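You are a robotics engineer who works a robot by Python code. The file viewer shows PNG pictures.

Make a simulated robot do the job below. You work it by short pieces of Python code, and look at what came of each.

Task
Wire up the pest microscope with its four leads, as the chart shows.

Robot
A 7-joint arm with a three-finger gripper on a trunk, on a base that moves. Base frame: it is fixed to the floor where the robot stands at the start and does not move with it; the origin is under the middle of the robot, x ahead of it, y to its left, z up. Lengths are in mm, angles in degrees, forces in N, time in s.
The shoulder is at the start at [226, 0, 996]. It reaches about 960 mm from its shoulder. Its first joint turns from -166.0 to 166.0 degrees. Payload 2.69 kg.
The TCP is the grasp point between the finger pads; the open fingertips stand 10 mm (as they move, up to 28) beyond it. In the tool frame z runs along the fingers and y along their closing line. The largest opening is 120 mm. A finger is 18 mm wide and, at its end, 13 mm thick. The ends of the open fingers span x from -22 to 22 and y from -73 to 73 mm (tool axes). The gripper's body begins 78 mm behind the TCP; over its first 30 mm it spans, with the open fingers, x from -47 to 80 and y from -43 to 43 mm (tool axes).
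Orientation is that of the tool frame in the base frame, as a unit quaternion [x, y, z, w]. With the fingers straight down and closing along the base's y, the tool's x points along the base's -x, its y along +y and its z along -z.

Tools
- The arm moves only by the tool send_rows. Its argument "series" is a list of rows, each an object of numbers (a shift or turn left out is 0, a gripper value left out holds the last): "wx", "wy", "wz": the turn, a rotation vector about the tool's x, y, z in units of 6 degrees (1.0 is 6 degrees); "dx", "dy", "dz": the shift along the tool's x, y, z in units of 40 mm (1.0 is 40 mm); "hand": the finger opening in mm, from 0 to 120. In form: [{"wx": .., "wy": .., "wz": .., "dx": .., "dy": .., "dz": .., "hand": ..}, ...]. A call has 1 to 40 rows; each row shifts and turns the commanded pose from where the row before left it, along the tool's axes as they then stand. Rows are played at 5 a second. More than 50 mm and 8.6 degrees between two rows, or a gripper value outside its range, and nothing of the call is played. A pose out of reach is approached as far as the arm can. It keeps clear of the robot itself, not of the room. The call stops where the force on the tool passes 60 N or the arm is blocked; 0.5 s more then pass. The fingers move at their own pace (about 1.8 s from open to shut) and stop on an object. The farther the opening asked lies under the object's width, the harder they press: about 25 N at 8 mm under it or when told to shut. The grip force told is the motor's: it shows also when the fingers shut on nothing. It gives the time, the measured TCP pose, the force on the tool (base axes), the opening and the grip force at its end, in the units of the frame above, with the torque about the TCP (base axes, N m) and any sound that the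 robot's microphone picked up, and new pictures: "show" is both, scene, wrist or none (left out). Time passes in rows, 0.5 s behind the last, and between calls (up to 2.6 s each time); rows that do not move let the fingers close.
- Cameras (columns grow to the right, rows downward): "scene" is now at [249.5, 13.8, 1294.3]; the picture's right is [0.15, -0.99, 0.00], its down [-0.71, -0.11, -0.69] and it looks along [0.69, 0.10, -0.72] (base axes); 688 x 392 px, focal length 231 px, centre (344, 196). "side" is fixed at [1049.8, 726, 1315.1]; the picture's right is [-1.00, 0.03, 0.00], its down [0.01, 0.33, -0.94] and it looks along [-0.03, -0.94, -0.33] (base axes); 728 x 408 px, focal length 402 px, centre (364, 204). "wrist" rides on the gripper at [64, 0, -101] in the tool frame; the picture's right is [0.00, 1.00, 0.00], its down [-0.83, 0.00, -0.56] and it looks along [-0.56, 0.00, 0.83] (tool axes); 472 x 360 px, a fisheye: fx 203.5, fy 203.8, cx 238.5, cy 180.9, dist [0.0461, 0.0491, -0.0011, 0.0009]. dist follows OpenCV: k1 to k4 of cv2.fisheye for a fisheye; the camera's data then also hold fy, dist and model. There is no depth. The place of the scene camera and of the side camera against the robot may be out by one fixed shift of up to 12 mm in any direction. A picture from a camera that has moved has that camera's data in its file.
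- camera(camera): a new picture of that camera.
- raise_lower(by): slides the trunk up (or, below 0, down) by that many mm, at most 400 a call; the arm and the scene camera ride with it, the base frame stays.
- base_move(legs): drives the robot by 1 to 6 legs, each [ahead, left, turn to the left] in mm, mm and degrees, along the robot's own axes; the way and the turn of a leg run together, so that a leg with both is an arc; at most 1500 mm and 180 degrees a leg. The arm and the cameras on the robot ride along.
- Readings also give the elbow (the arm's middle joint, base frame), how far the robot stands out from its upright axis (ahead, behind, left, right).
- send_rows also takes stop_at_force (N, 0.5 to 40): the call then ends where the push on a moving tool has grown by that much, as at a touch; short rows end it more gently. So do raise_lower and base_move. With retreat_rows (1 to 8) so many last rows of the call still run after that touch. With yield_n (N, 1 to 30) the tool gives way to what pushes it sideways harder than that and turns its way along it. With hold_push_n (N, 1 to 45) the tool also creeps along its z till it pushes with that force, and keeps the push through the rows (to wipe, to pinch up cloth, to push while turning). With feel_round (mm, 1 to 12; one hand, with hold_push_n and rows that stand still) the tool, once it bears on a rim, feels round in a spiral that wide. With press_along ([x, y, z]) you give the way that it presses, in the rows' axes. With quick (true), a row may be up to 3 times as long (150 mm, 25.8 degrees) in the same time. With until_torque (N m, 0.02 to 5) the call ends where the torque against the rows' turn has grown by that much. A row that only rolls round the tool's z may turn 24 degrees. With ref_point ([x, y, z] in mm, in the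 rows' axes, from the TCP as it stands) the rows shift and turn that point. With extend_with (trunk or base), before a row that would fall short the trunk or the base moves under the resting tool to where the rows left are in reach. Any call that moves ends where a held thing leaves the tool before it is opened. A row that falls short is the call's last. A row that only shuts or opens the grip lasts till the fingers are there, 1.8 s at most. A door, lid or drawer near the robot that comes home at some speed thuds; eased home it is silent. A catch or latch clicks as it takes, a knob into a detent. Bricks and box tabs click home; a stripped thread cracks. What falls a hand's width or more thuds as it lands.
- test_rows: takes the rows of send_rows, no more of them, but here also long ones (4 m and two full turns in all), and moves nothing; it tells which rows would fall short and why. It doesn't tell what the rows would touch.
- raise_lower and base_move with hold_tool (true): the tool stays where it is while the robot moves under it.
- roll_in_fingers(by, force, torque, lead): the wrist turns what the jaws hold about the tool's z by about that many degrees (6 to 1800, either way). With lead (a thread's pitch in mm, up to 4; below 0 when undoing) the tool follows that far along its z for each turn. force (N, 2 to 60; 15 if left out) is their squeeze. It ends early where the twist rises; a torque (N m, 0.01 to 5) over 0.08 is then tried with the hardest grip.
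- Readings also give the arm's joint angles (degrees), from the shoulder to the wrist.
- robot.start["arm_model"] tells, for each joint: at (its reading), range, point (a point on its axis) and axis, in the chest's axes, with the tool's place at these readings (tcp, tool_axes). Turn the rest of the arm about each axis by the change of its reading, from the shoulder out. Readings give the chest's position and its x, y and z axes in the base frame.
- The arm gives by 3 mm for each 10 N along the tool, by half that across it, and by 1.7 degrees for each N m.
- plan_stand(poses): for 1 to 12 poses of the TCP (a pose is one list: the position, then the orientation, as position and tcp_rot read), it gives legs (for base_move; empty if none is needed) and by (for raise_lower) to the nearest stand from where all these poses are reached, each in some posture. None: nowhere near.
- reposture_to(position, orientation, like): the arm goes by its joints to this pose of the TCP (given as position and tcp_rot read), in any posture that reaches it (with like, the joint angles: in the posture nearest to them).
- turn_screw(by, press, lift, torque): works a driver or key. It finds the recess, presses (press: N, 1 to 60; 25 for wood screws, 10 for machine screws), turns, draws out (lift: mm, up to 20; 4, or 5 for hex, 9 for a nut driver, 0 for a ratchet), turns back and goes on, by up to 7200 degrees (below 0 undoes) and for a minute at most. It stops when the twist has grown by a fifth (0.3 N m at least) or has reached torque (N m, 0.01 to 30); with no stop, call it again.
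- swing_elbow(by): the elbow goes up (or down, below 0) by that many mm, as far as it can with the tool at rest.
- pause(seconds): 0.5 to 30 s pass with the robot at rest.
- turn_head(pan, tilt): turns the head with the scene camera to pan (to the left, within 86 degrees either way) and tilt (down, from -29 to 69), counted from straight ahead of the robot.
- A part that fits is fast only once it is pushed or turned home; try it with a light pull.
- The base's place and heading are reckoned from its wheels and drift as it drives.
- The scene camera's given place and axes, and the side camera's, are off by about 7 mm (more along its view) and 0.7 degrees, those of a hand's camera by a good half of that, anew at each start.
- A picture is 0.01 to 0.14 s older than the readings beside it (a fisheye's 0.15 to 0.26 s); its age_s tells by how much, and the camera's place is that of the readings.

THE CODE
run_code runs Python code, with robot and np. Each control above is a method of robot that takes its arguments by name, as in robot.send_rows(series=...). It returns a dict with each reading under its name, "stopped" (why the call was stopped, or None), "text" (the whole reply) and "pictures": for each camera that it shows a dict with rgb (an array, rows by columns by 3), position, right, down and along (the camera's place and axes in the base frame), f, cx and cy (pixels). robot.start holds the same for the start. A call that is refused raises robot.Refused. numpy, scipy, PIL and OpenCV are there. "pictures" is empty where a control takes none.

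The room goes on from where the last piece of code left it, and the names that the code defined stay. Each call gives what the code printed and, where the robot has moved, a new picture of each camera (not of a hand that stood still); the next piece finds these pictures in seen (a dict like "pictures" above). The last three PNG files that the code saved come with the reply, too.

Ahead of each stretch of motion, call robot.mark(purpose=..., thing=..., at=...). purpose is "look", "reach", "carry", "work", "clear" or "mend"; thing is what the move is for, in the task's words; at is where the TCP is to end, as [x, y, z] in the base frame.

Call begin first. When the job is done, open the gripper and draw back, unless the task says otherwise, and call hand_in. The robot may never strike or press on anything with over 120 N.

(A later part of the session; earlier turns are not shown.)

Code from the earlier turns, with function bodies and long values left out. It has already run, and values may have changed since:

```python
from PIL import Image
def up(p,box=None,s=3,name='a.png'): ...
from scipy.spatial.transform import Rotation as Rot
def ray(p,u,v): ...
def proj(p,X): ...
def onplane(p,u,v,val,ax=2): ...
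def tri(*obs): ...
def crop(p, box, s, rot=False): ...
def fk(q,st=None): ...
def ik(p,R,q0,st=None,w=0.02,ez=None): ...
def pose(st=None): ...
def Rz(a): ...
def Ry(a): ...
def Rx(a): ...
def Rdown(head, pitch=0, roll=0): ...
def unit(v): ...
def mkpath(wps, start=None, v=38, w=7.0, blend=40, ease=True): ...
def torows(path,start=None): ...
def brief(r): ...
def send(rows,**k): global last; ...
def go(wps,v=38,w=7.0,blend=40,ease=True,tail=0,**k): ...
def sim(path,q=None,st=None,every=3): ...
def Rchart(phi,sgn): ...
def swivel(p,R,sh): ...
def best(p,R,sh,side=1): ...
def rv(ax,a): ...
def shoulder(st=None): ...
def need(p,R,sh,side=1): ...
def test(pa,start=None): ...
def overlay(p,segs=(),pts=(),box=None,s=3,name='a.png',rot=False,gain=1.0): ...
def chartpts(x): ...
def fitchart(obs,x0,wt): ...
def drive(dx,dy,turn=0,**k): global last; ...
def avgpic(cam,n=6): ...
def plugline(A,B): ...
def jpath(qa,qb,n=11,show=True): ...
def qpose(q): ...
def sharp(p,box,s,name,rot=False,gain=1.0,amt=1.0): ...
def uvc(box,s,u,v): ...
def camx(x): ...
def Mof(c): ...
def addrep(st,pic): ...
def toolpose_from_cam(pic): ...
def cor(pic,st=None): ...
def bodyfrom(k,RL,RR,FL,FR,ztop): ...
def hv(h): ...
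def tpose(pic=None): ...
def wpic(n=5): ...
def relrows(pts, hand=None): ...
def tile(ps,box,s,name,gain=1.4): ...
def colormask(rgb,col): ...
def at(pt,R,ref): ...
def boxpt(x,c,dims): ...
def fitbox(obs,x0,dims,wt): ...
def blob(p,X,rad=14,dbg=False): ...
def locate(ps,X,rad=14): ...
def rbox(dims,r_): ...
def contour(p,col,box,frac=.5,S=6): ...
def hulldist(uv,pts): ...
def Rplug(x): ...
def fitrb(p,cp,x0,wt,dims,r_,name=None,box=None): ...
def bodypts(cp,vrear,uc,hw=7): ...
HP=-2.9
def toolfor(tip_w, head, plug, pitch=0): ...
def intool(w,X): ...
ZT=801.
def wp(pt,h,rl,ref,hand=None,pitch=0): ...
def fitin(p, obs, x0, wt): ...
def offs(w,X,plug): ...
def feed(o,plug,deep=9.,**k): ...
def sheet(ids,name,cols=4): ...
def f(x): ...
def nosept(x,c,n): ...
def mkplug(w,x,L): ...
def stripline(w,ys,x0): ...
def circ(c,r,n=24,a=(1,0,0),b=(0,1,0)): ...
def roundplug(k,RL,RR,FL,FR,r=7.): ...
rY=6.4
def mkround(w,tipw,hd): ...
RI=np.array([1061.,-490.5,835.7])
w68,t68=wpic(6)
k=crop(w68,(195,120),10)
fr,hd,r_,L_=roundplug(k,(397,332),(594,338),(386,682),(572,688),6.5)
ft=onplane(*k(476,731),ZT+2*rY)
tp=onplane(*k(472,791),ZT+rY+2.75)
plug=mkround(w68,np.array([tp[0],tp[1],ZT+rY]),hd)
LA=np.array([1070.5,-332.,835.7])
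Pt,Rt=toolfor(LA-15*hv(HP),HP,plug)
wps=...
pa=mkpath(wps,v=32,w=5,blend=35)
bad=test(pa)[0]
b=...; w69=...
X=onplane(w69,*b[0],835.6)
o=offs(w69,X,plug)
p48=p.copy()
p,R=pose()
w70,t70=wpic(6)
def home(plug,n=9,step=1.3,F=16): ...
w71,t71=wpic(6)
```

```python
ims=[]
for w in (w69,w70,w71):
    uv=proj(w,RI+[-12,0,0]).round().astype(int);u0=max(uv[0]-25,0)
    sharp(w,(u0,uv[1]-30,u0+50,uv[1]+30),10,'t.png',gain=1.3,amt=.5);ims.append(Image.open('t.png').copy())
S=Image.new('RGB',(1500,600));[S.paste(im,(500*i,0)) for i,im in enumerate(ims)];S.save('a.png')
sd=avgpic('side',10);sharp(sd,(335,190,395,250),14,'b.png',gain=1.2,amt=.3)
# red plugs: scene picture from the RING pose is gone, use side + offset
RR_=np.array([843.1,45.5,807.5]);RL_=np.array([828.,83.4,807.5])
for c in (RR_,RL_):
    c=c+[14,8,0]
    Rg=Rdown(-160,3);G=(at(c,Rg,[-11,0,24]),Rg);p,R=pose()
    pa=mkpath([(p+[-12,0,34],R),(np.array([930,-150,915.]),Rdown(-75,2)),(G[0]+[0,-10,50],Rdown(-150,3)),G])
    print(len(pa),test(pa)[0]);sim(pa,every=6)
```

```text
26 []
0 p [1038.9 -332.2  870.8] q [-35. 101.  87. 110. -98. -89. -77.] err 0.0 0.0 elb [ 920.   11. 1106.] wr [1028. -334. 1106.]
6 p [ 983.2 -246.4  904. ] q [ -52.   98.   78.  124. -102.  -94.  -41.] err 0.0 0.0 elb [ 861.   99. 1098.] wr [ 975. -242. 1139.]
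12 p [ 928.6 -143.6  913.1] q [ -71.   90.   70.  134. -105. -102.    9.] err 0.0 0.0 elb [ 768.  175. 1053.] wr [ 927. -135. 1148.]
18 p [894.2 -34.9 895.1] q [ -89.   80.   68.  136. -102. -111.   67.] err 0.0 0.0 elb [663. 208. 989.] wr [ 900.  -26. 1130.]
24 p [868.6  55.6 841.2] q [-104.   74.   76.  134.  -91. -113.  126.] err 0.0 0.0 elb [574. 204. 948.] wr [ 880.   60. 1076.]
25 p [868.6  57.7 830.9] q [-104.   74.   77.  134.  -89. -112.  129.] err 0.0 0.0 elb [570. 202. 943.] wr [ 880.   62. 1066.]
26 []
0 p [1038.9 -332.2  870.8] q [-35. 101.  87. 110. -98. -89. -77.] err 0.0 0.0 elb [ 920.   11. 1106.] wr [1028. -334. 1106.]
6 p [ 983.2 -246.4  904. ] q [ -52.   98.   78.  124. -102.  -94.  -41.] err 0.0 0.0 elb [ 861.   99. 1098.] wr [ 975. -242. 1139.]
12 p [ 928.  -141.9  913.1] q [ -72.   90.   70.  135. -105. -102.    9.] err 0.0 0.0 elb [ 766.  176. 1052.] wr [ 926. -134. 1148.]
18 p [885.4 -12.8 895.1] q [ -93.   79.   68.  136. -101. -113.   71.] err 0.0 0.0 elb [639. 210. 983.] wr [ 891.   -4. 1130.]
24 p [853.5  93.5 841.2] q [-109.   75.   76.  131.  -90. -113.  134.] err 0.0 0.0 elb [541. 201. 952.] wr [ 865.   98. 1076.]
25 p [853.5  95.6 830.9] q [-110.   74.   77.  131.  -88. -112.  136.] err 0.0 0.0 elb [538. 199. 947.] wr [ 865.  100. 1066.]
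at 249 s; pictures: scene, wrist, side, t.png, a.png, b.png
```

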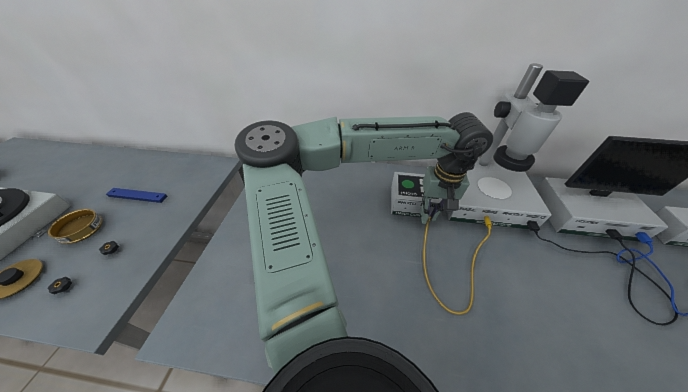

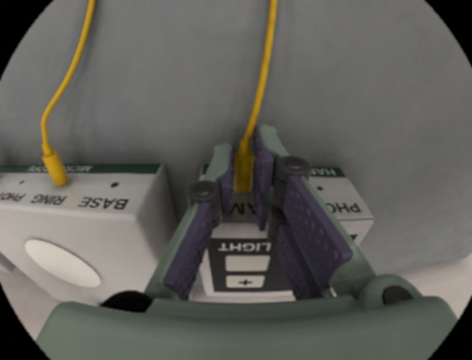

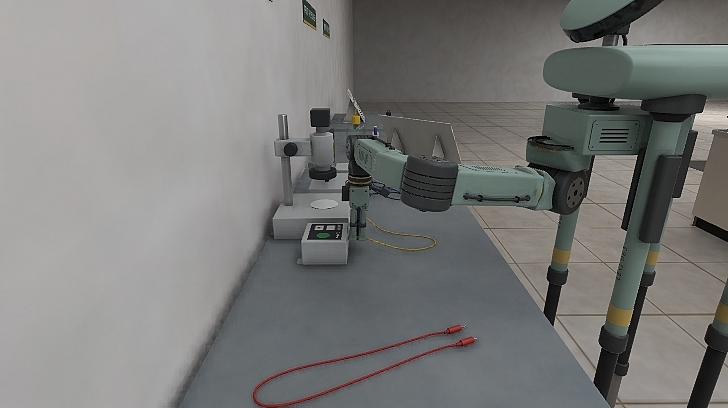

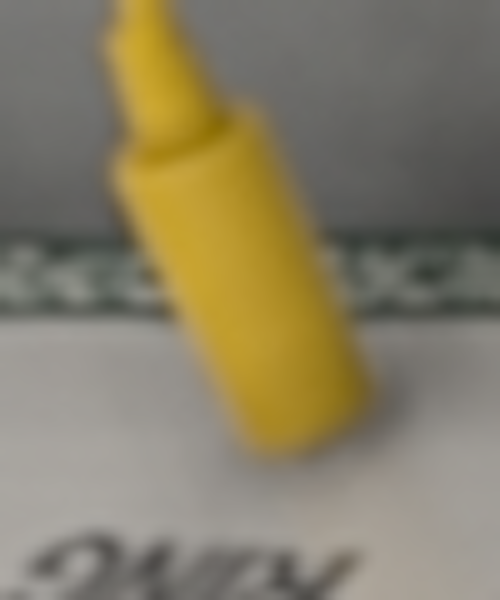

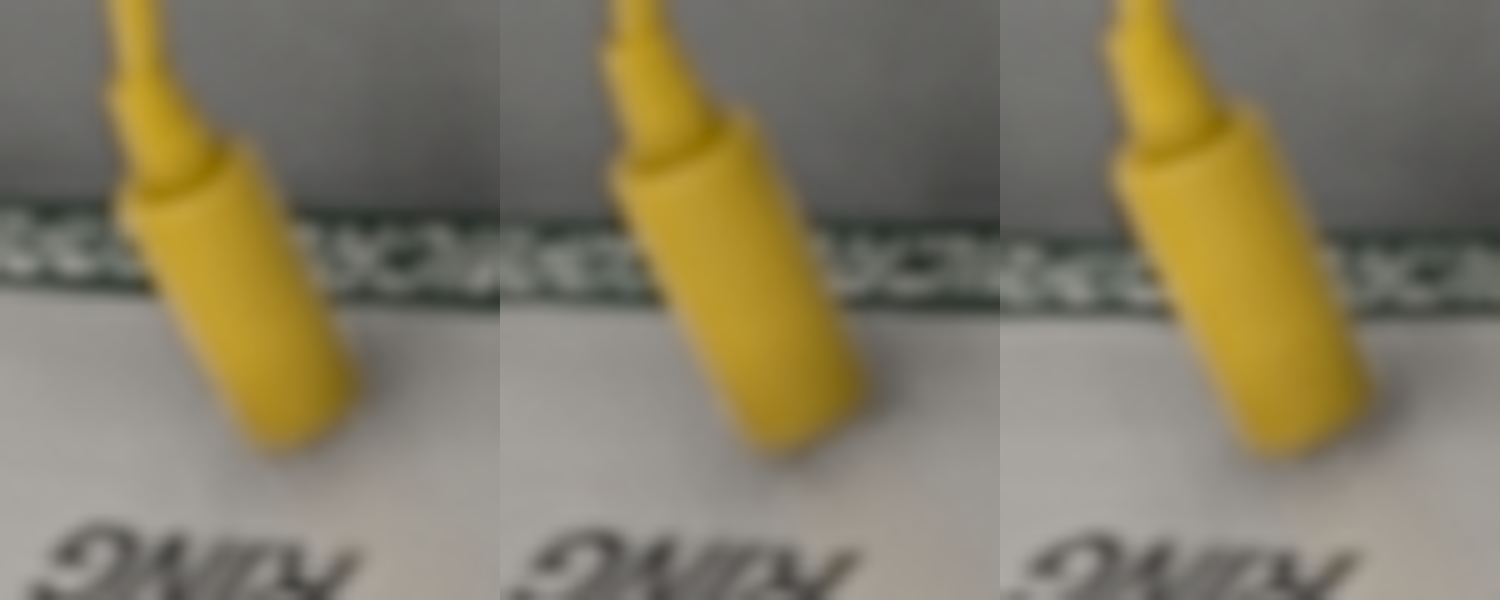

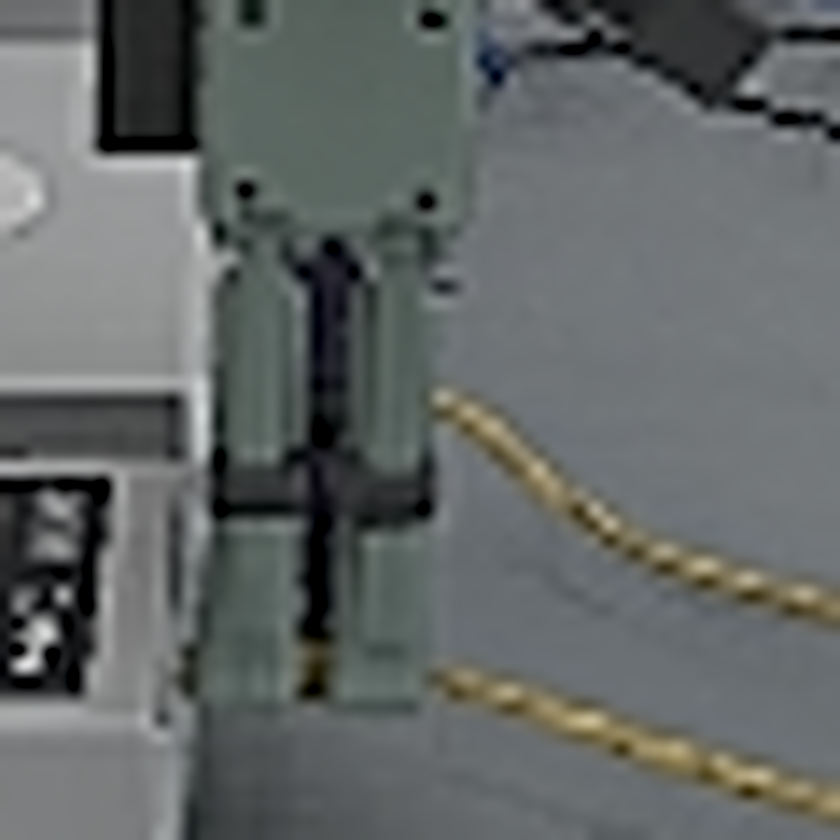

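```python
p,R=pose()
robot.mark(purpose='clear',thing='yellow lead, plug in Hand control LAMP',at=(p+[-12,0,34]).round().tolist())
send(relrows([tuple(-plug['R'][:,0]*4.6)])+[{'hand':23}])
p,R=pose()
c=RR_+[12,7,0];hd=-160;Rg=Rdown(hd,3);Pg=at(c,Rg,[-11,0,24]);Pa=Pg+[0,0,30]-3*hv(hd)
pa=mkpath([(p+[-10,0,32],R,23),(np.array([945,-160,915.]),Rdown(-70,2),26),(Pa+[4,-14,24],Rdown(-150,3),26),(Pa,Rg,26)],blend=28)
robot.mark(purpose='reach',thing='red lead, first plug',at=Pg.round().tolist())
send(torows(pa));print('aim',Pa)
w72,t72=wpic(6);sharp(t72,(170,90,350,240),6,'a.png',gain=1.3)
```

```text
t 249.2 stop None p [1042.9 -333.5  859. ] head/pitch/roll [-1.8  3.3  0.1] F [-0.9, -0.2, 0.5] M [0.03, 0.0, 0.01] w 23.0 0.1
  q [-35.4, 99.7, 88.2, 109.9, -96.5, -87.7, -76.3] elbow [923.3, 11.8, 1098.6] chest [503.1, -139.7, 1037.3]
  > joints allow a turn about the tool's z of: [240.0, -100.0]
t 254.9 stop None p [869.6  57.4 863.2] head/pitch/roll [-159.6    3.1    0.1] F [-0.4, -0.7, 0.2] M [0.03, 0.02, -0.06] w 25.9 0.0
  q [-106.7, 92.9, 80.8, 132.7, -100.9, -96.6, 129.2] elbow [555.2, 212.1, 1061.2] chest [501.3, -139.5, 1038.5]
  > joints allow a turn about the tool's z of: [40.0, -170.0]
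aim [869.4  57.7 860.9]
at 255 s; pictures: scene, wrist, side, a.png
```

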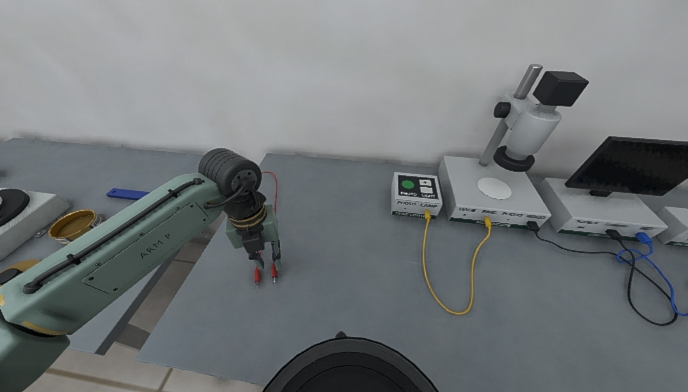

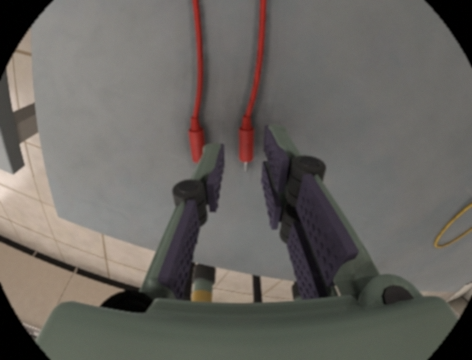

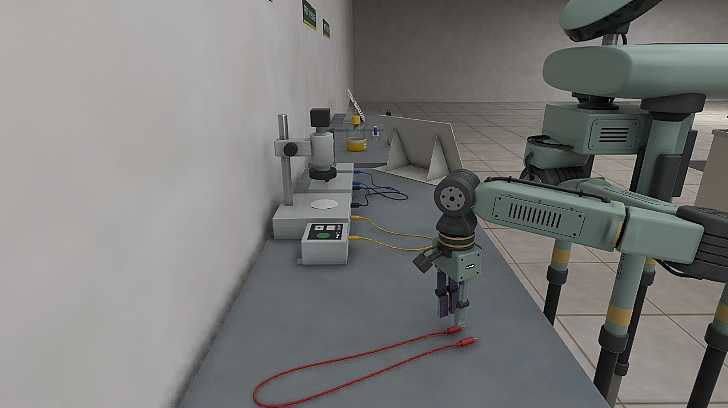

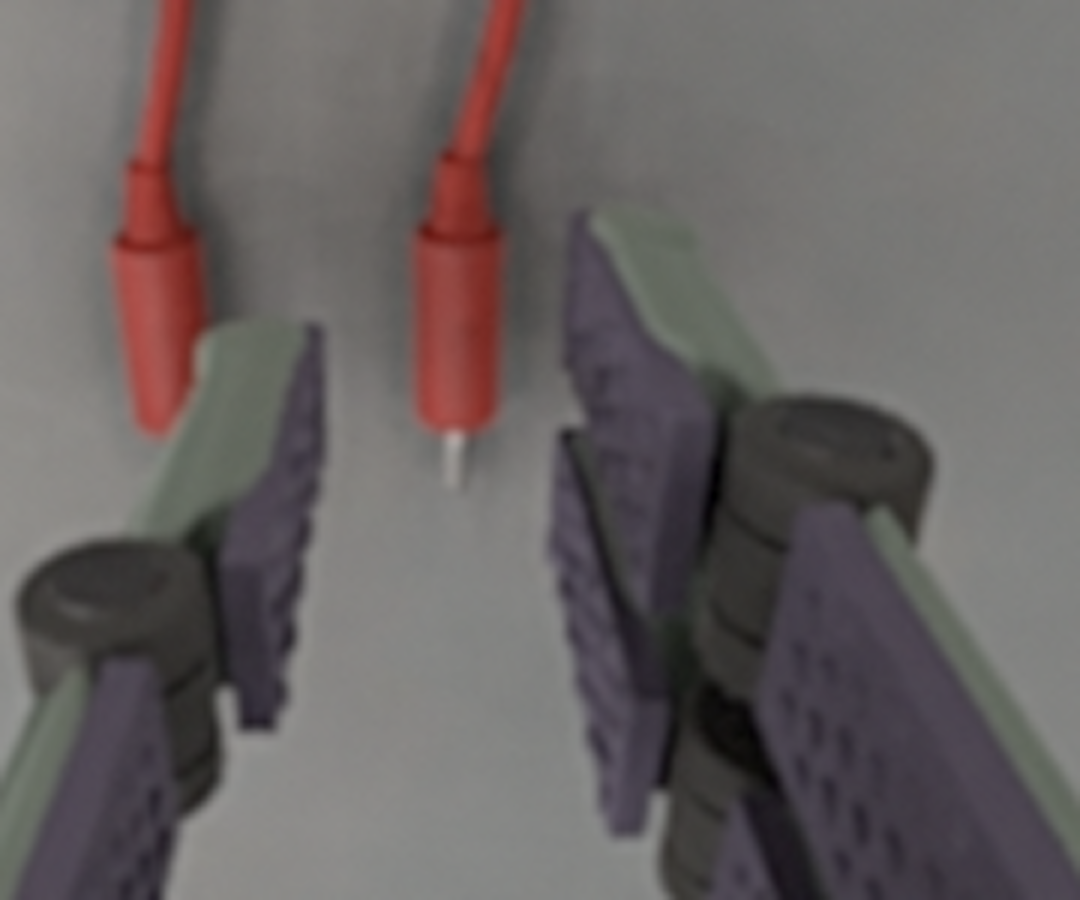

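```python
k=crop(w72,(170,90),6)
fr,hd,r_,L_=roundplug(k,(414,234),(505,236),(416,412),(498,413),6.2)
tp=onplane(*k(453,490),ZT+r_+1.75);print('pin',(tp-fr)@hv(hd))
def descend(fr,hd,pitch=3,out=27.,z=830.6,op=24):
    Rg=Rdown(hd,pitch);Pg=np.r_[(fr-out*hv(hd))[:2],z];print(Pg)
    go([(Pg+[0,0,15],Rg,op),(Pg+[0,0,.4],Rg,op)],v=10,w=4,blend=6)
    p,R=pose();rows=[]
    if p[2]>z+.9: rows=relrows([tuple(R.T@np.array([0,0,z-p[2]]))])
    send(rows+[{'hand':0}])
robot.mark(purpose='reach',thing='red lead, first plug',at=np.r_[(fr-27*hv(hd))[:2],830.6].round().tolist())
descend(fr,hd,z=830.3)
w73,t73=wpic(6);sharp(t73,(195,120,295,220),10,'a.png',gain=1.3)
```

```text
len 26.8 dia 11.7 front [849.7  45.9 806.8] head -158.9
pin 11.97542765059326
[874.9  55.6 830.3]
t 256.2 stop None p [874.5  55.1 830.6] head/pitch/roll [-159.1    3.    -0.3] F [-0.2, 0.1, -0.4] M [-0.02, 0.02, 0.02] w 23.7 0.0
  q [-105.7, 90.7, 85.5, 133.1, -95.7, -94.9, 127.9] elbow [560.7, 215.3, 1047.3] chest [501.4, -139.4, 1038.5]
  > joints allow a turn about the tool's z of: [40.0, -290.0]
t 257.2 stop None p [874.6  55.1 830.5] head/pitch/roll [-159.1    3.    -0.3] F [-0.2, -0.3, -0.3] M [0.0, 0.03, -0.03] w 11.8 24.8
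  q [-105.7, 90.7, 85.5, 133.1, -95.7, -94.9, 127.9] elbow [560.7, 215.3, 1047.3] chest [501.3, -139.4, 1038.5]
  > mean force: [0.1, -0.13, -0.07]
  > joints allow a turn about the tool's z of: [40.0, -290.0]
at 257 s; pictures: scene, wrist, side, a.png
```

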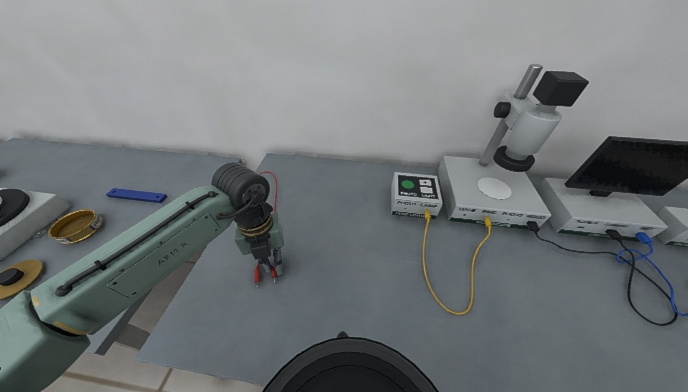

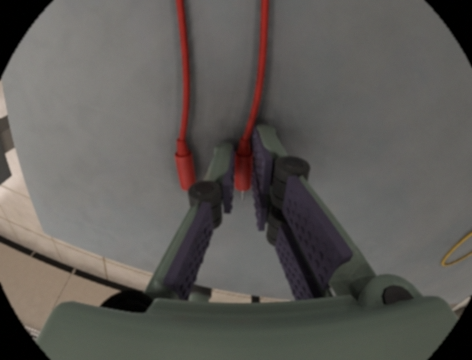

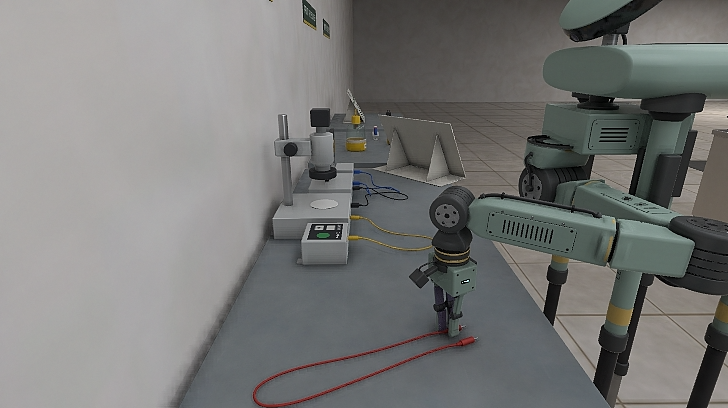

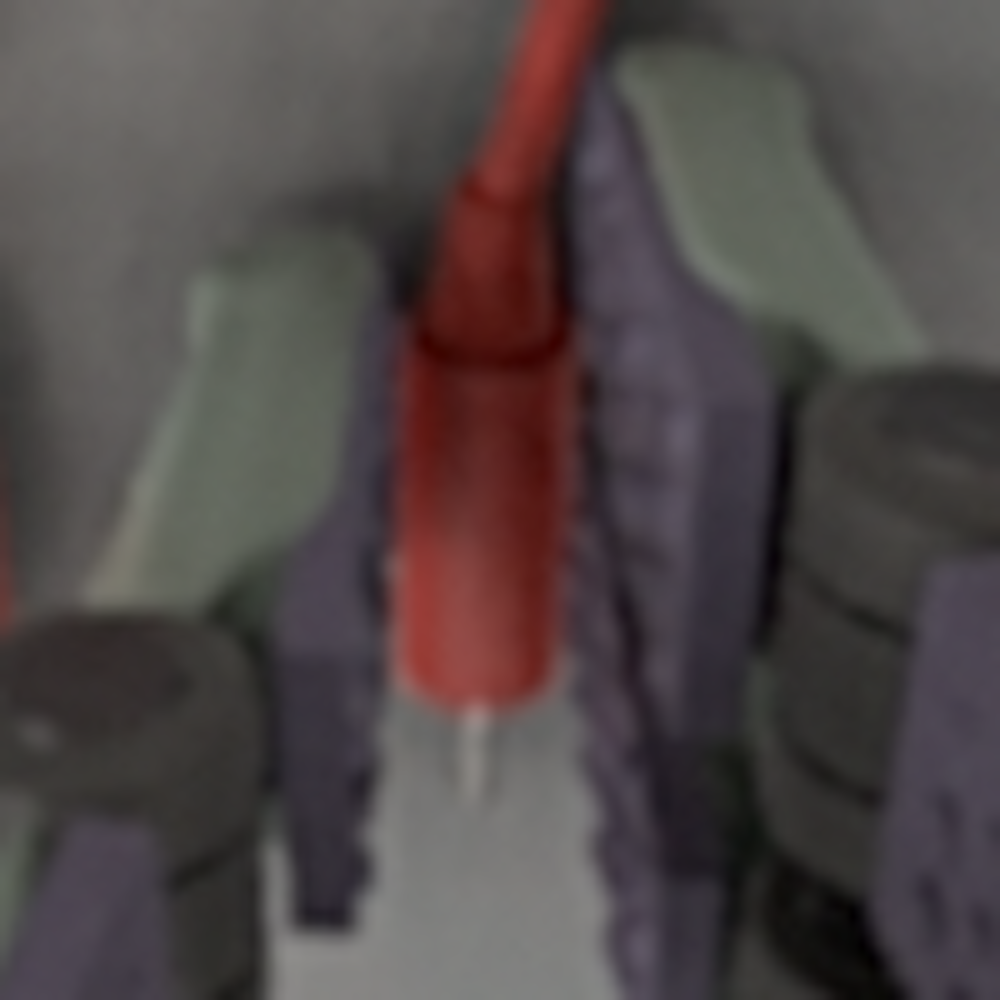

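```python
k=crop(w73,(195,120),10);rR=5.85
fr,hd,r_,L_=roundplug(k,(402,326),(580,330),(396,668),(558,672),rR)
ft=onplane(*k(476,711),ZT+2*rR);tp=onplane(*k(472,808),ZT+rR+1.75)
print('front by top',intool(w73,ft),'by sides',intool(w73,fr),'tip',intool(w73,tp))
plug=mkround(w73,np.array([tp[0],tp[1],ZT+rR]),hd);print(plug['tip'],Rot.from_matrix(plug['R']@np.diag([-1.,-1,1])).as_euler('ZYX',degrees=True))
p,R=pose()
HPH=np.array([1072.7,-274.5,835.7])
Pt,Rt=toolfor(HPH-14*hv(HP),HP,plug)
wps=[(p+[-2,-3,34],Rdown(-155,3)),(np.array([880,-40,890.]),Rdown(-112,3)),(np.array([925,-190,890.]),Rdown(-55,3)),(Pt-32*hv(HP)+[0,10,14],Rdown(-10,3)),(Pt,Rt)]
pa=mkpath(wps,v=32,w=7,blend=35);bad=test(pa)[0];print(len(pa),bad,Pt)
if not bad:
    robot.mark(purpose='carry',thing='red lead, plug to Hand control PHOTO',at=Pt.round().tolist())
    send(torows(pa))
    w74,t74=wpic(6)
    b=blob(w74,HPH,8);print(b,proj(w74,HPH));X=onplane(w74,*b[0],835.7);print(X,offs(w74,X,plug),offs(w74,HPH,plug))
    sharp(t74,(205,140,285,240),10,'a.png',gain=1.4)
```

```text
len 28.2 dia 11.7 front [849.3  45.7 806.8] head -160.1
front by top [-23.8  -0.6  19.4] by sides [-24.4  -0.4  25.3] tip [-36.4  -0.6  24.2]
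[-36.3  -0.6  25.9] [ 0.9  3.  -0.3]
25 [] [1021.1 -271.7  859.7]
t 262.6 stop None p [1022.3 -270.6  859.3] head/pitch/roll [-1.9  3.2 -0.6] F [0.5, -0.4, -0.7] M [-0.02, -0.01, 0.02] w 11.8 25.0
  q [-46.9, 106.5, 90.9, 118.4, -101.3, -80.0, -72.4] elbow [877.3, 67.2, 1138.0] chest [501.9, -138.9, 1036.0]
  > joints allow a turn about the tool's z of: [240.0, -100.0]
(array([242.6, 212.1]), np.float32(23.997463)) [240.3 211.6]
[1073.3 -272.7  835.7] [13.5 -1.1 -0.9] [13.1  0.8 -0.8]
at 263 s; pictures: scene, wrist, side, a.png
```

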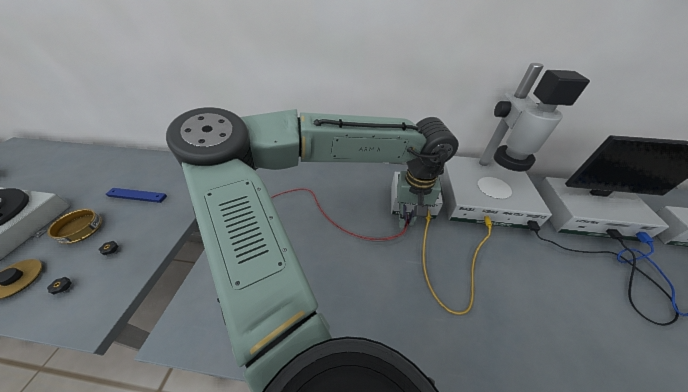

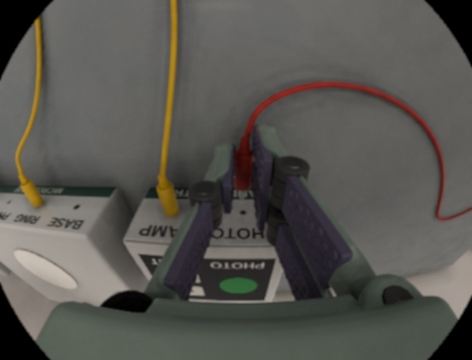

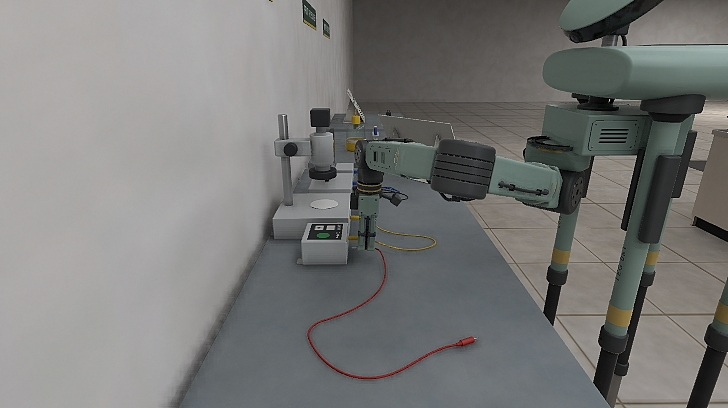

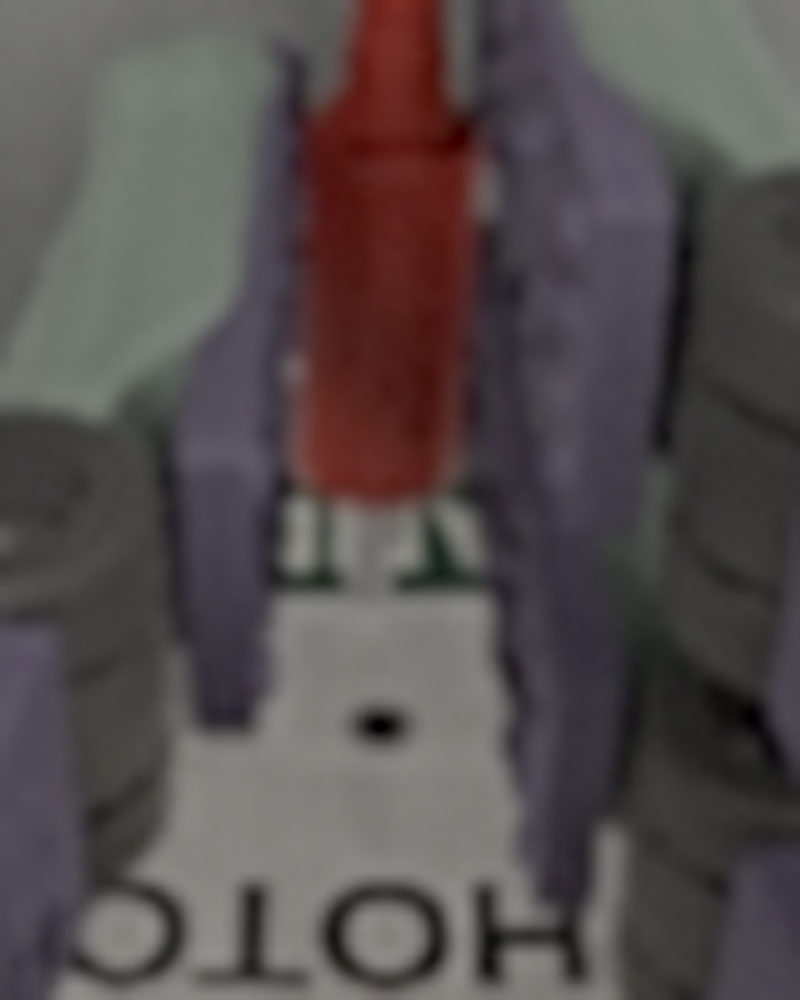

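```python
plug['tip']=plug['tip']+[.3,0,.6]
X=onplane(w74,*b[0],835.8);o=offs(w74,X,plug);print(X,o)
p,R=pose();p48=p.copy()
robot.mark(purpose='work',thing='red lead, plug into Hand control PHOTO',at=(p+R@plug['R']@(o+[12,0,0])).round().tolist())
r=feed(o,plug,deep=9.)
p,R=pose();print('moved',plug['R'].T@R.T@(p-p48))
w75,t75=wpic(6);sharp(t75,(205,140,285,230),11,'a.png',gain=1.7)
```

```text
[1073.2 -272.7  835.8] [13.7 -1.1 -1.6]
t 265.6 stop stopped in row 11: the force on the tool changed by as much as was asked; the commanded pose now lies on the row's line, as far along as the tool got p [1040.6 -270.9  861.7] head/pitch/roll [-1.9  3.2 -0.6] F [-1.0, 0.2, -0.8] M [-0.01, 0.03, -0.04] w 11.8 24.5
  q [-45.7, 106.6, 91.6, 114.8, -101.7, -80.0, -69.7] elbow [882.4, 59.2, 1135.9] chest [501.9, -139.0, 1035.8]
  > joints allow a turn about the tool's z of: [240.0, -100.0]
  > stopped in row 11: the force on the tool changed by as much as was asked; the commanded pose now lies on the row's line, as far along as the tool got
moved [18.3 -0.6 -2.3]
at 266 s; pictures: scene, wrist, side, a.png
```

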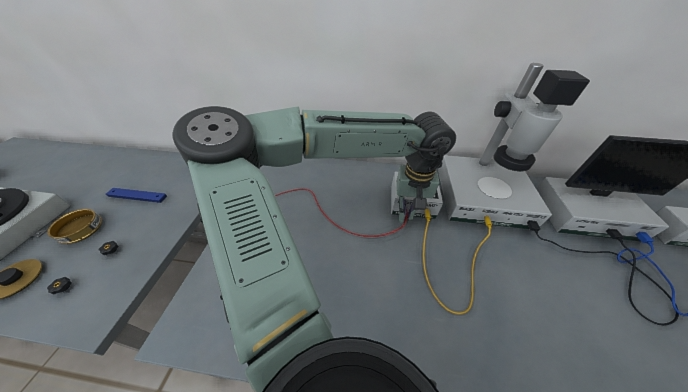

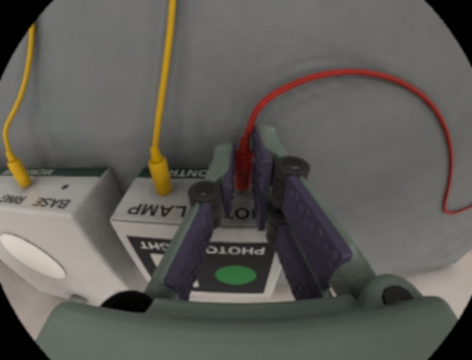

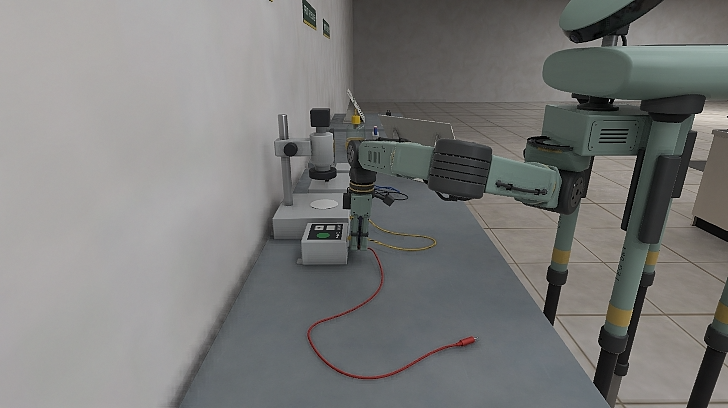

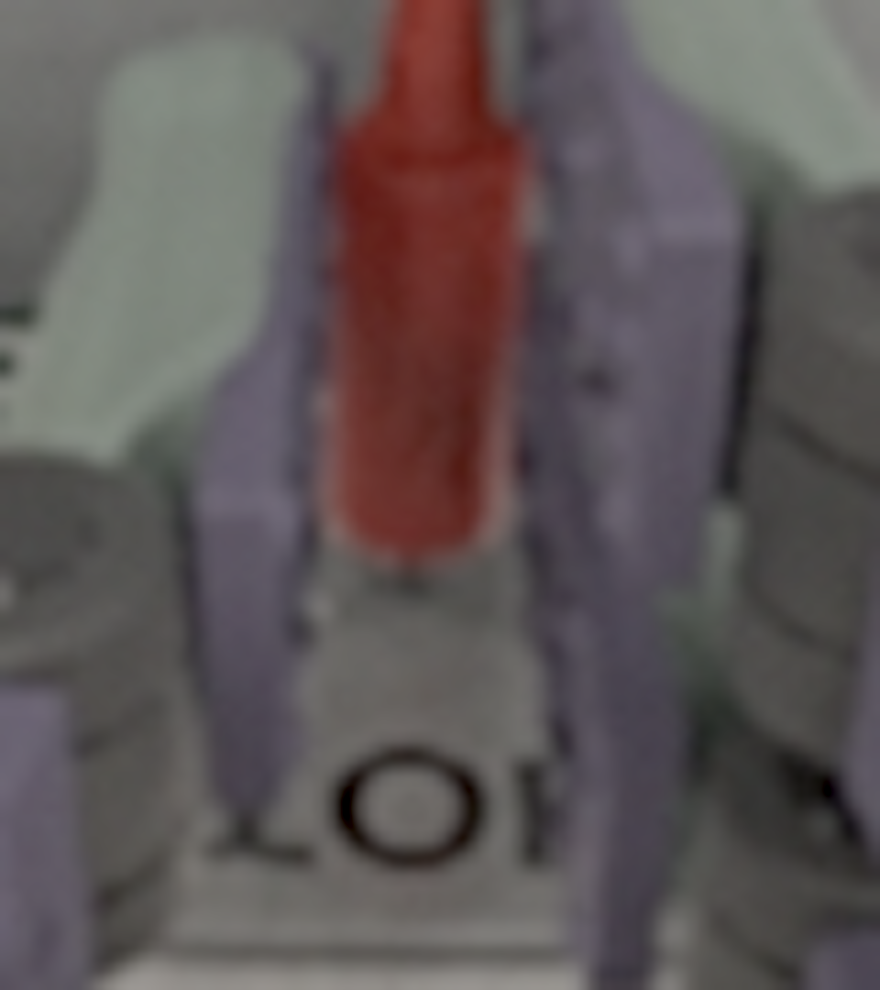

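```python
p49=pose()[0]
r=home(plug)
w76,t76=wpic(6);sharp(t76,(205,140,285,230),11,'a.png',gain=1.7)
sd=avgpic('side',10);sharp(sd,(425,315,495,355),16,'b.png',gain=1.1,amt=.5)
```

```text
t 267.7 stop None p [1048.5 -271.1  859.6] head/pitch/roll [-1.8  2.4 -0.3] F [-14.8, 3.7, 6.4] M [0.09, 0.23, 0.07] w 11.8 24.8
  q [-44.6, 106.1, 92.0, 112.5, -102.2, -81.1, -68.5] elbow [885.5, 56.5, 1133.7] chest [501.8, -139.9, 1036.1]
  > joints allow a turn about the tool's z of: [240.0, -110.0]
  > heard: snap
moved [ 7.9 -0.2  2. ]
at 268 s; pictures: scene, wrist, side, a.png, b.png
```

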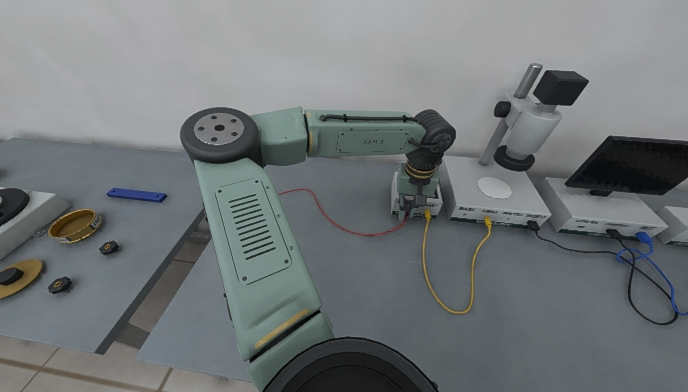

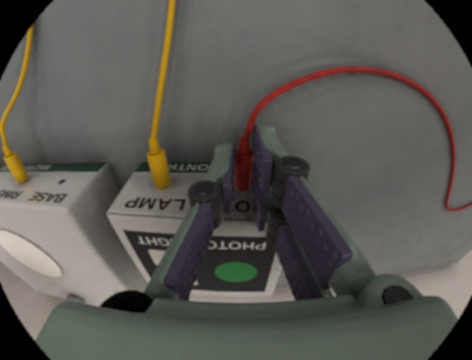

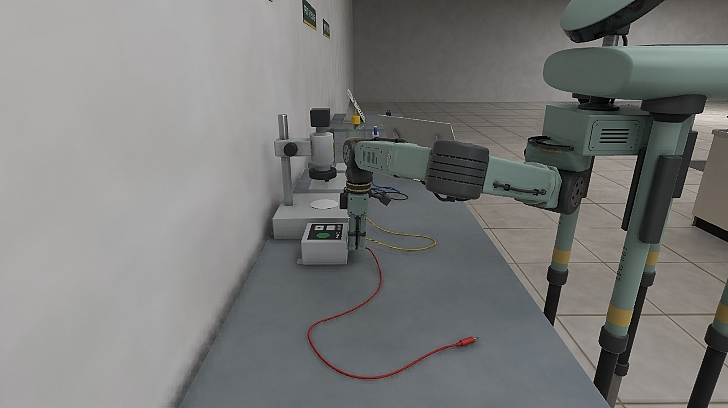

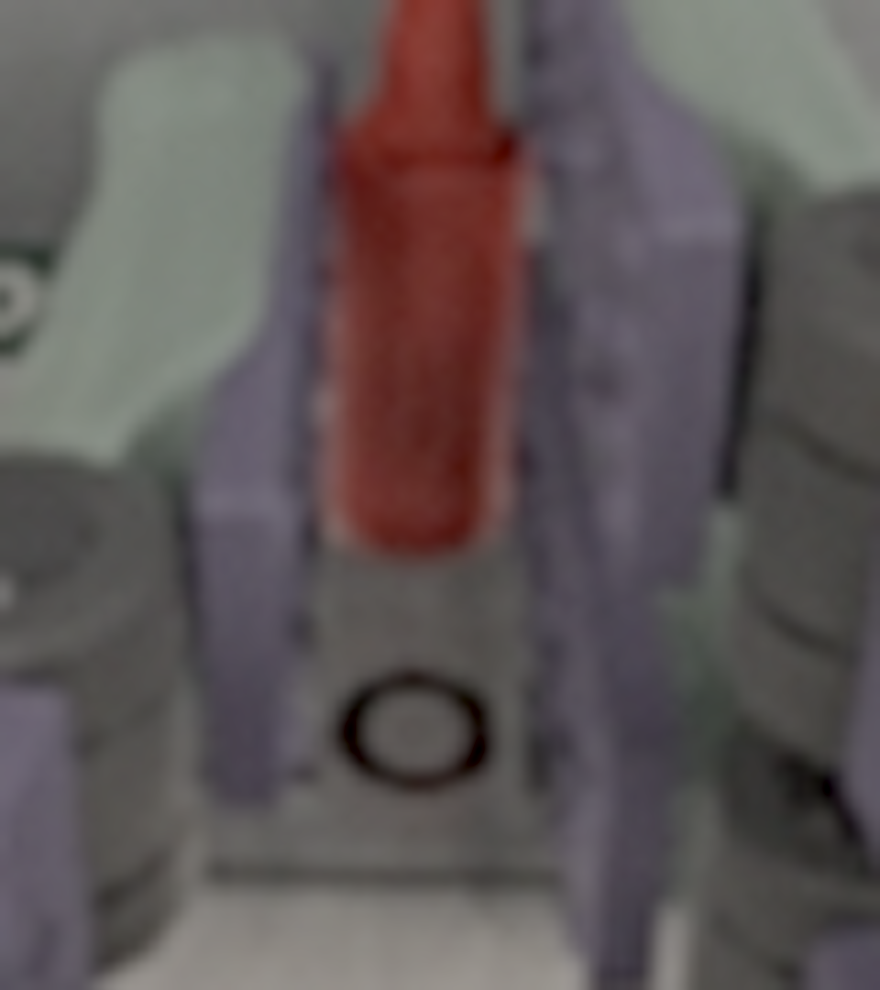

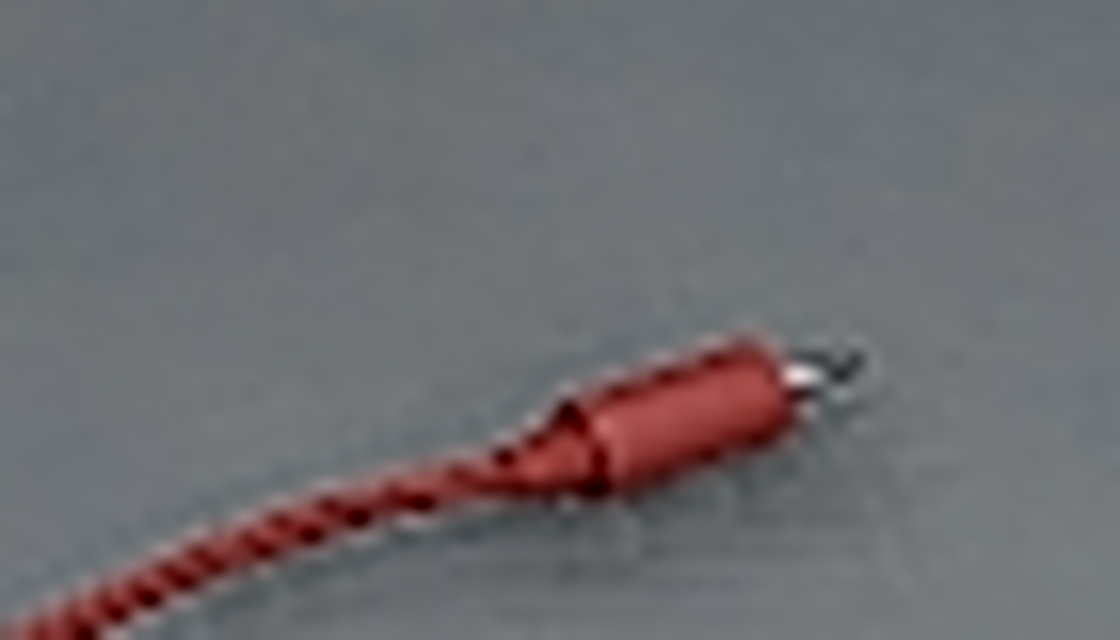

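```python
p,R=pose()
robot.mark(purpose='clear',thing='red lead, plug in Hand control PHOTO',at=(p+[-12,0,34]).round().tolist())
send(relrows([tuple(-plug['R'][:,0]*4.2)])+[{'hand':22}])
p,R=pose()
c=np.array([847.4,88.4,806.8]);hd=-160;Rg=Rdown(hd,3);Pg=at(c,Rg,[-11.5,0,24]);Pa=Pg+[0,0,28]
pa=mkpath([(p+[-10,0,32],R,22),(np.array([945,-110,912.]),Rdown(-70,2),26),(Pa+[4,-14,24],Rdown(-150,3),26),(Pa,Rg,26)],blend=28)
robot.mark(purpose='reach',thing='red lead, second plug',at=Pg.round().tolist())
send(torows(pa));print('aim',Pa)
w77,t77=wpic(6);sharp(t77,(170,90,350,240),6,'a.png',gain=1.3)
```

```text
t 268.4 stop None p [1050.  -271.7  860. ] head/pitch/roll [-2.1  2.9 -0.2] F [-3.0, -0.9, 1.2] M [-0.04, 0.0, -0.02] w 21.7 0.0
  q [-44.7, 106.1, 91.9, 112.7, -101.7, -80.9, -68.8] elbow [885.5, 56.5, 1133.7] chest [501.6, -140.7, 1036.9]
  > joints allow a turn about the tool's z of: [240.0, -110.0]
t 274.6 stop None p [858.6  94.3 857.3] head/pitch/roll [-160.1    2.8    0.3] F [-0.4, 0.5, -0.1] M [-0.02, -0.01, -0.01] w 25.5 0.0
  q [-111.4, 92.5, 81.8, 130.4, -99.3, -96.4, 136.8] elbow [524.7, 208.0, 1059.2] chest [501.5, -139.9, 1038.6]
  > joints allow a turn about the tool's z of: [30.0, -180.0]
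aim [859.4  92.8 858.2]
at 275 s; pictures: scene, wrist, side, a.png
```

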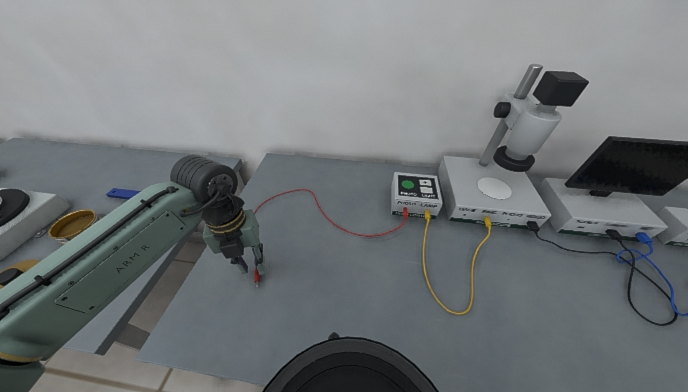

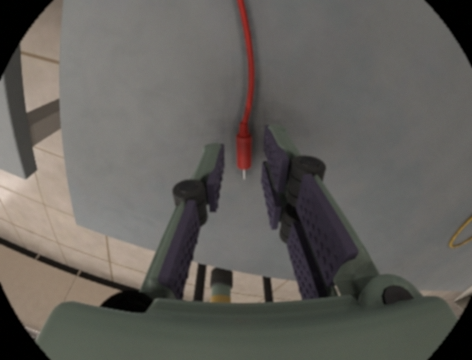

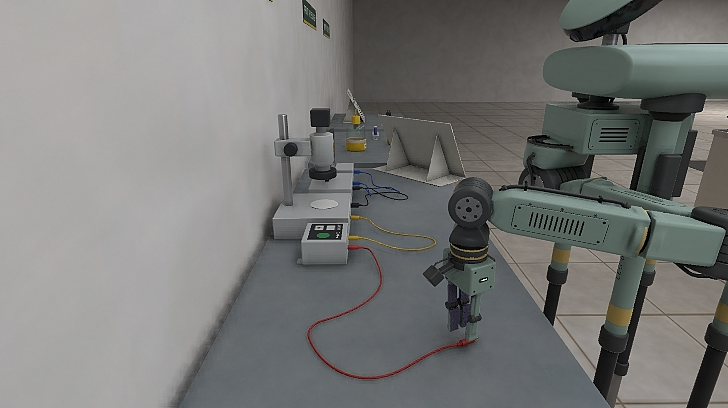

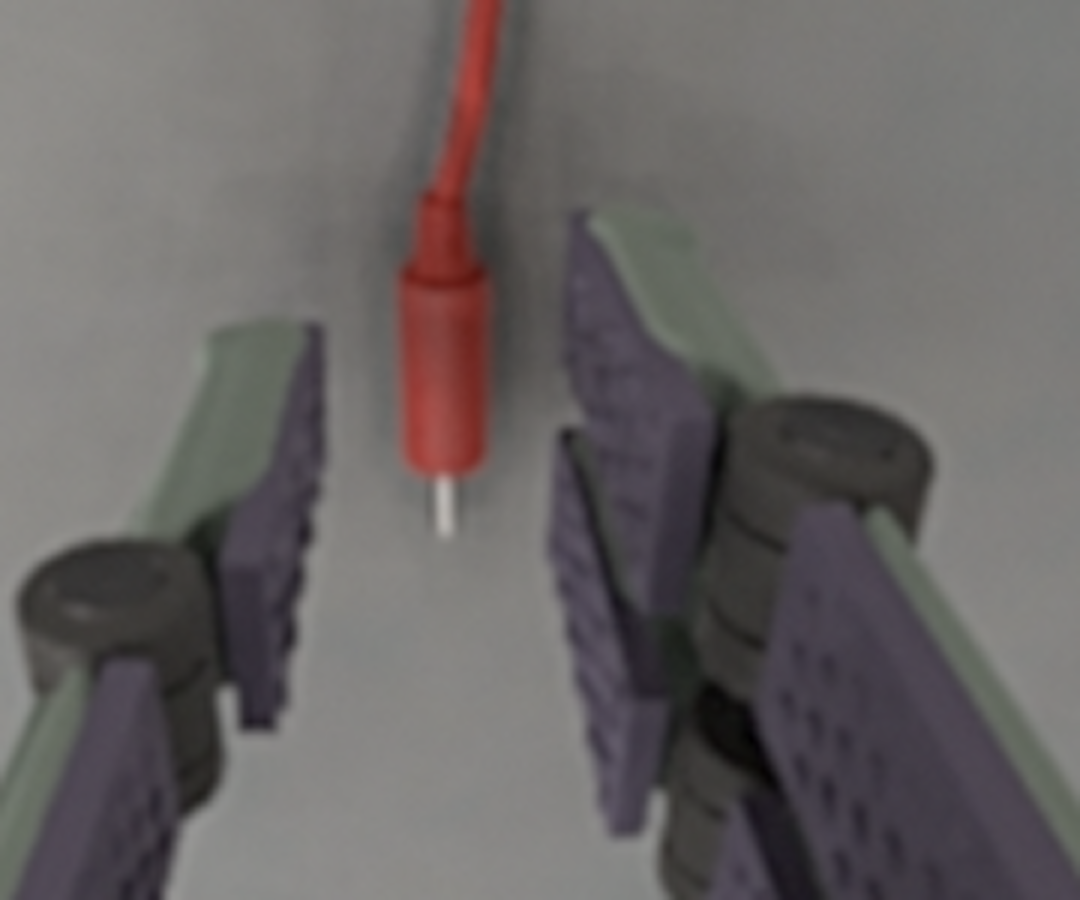

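```python
k=crop(w77,(170,90),6)
fr,hd,r_,L_=roundplug(k,(398,272),(492,274),(403,454),(488,455),5.9)
robot.mark(purpose='reach',thing='red lead, second plug',at=np.r_[(fr-27.5*hv(hd))[:2],830.].round().tolist())
descend(fr,hd,pitch=2,out=27.5,z=829.6)
w78,t78=wpic(6);sharp(t78,(195,120,295,220),10,'a.png',gain=1.3)
```

```text
len 27.1 dia 11.8 front [835.5  83.7 806.9] head -158.8
[861.1  93.7 829.6]
t 275.9 stop None p [861.3  93.8 830.8] head/pitch/roll [-158.5    2.3   -0.1] F [-0.5, -0.1, 0.2] M [-0.01, -0.02, 0.02] w 24.3 0.2
  q [-111.2, 91.1, 85.8, 131.1, -95.1, -94.2, 134.8] elbow [528.2, 206.1, 1047.8] chest [501.6, -139.9, 1038.6]
  > joints allow a turn about the tool's z of: [30.0, -300.0]
t 276.8 stop None p [861.   92.8 829.1] head/pitch/roll [-158.5    2.3   -0.1] F [-0.5, -0.9, 0.5] M [-0.02, 0.01, -0.01] w 11.9 24.5
  q [-111.1, 91.0, 86.0, 131.1, -94.9, -94.1, 134.8] elbow [524.5, 208.6, 1046.0] chest [501.6, -139.9, 1038.6]
  > joints allow a turn about the tool's z of: [30.0, -310.0]
at 277 s; pictures: scene, wrist, side, a.png
```

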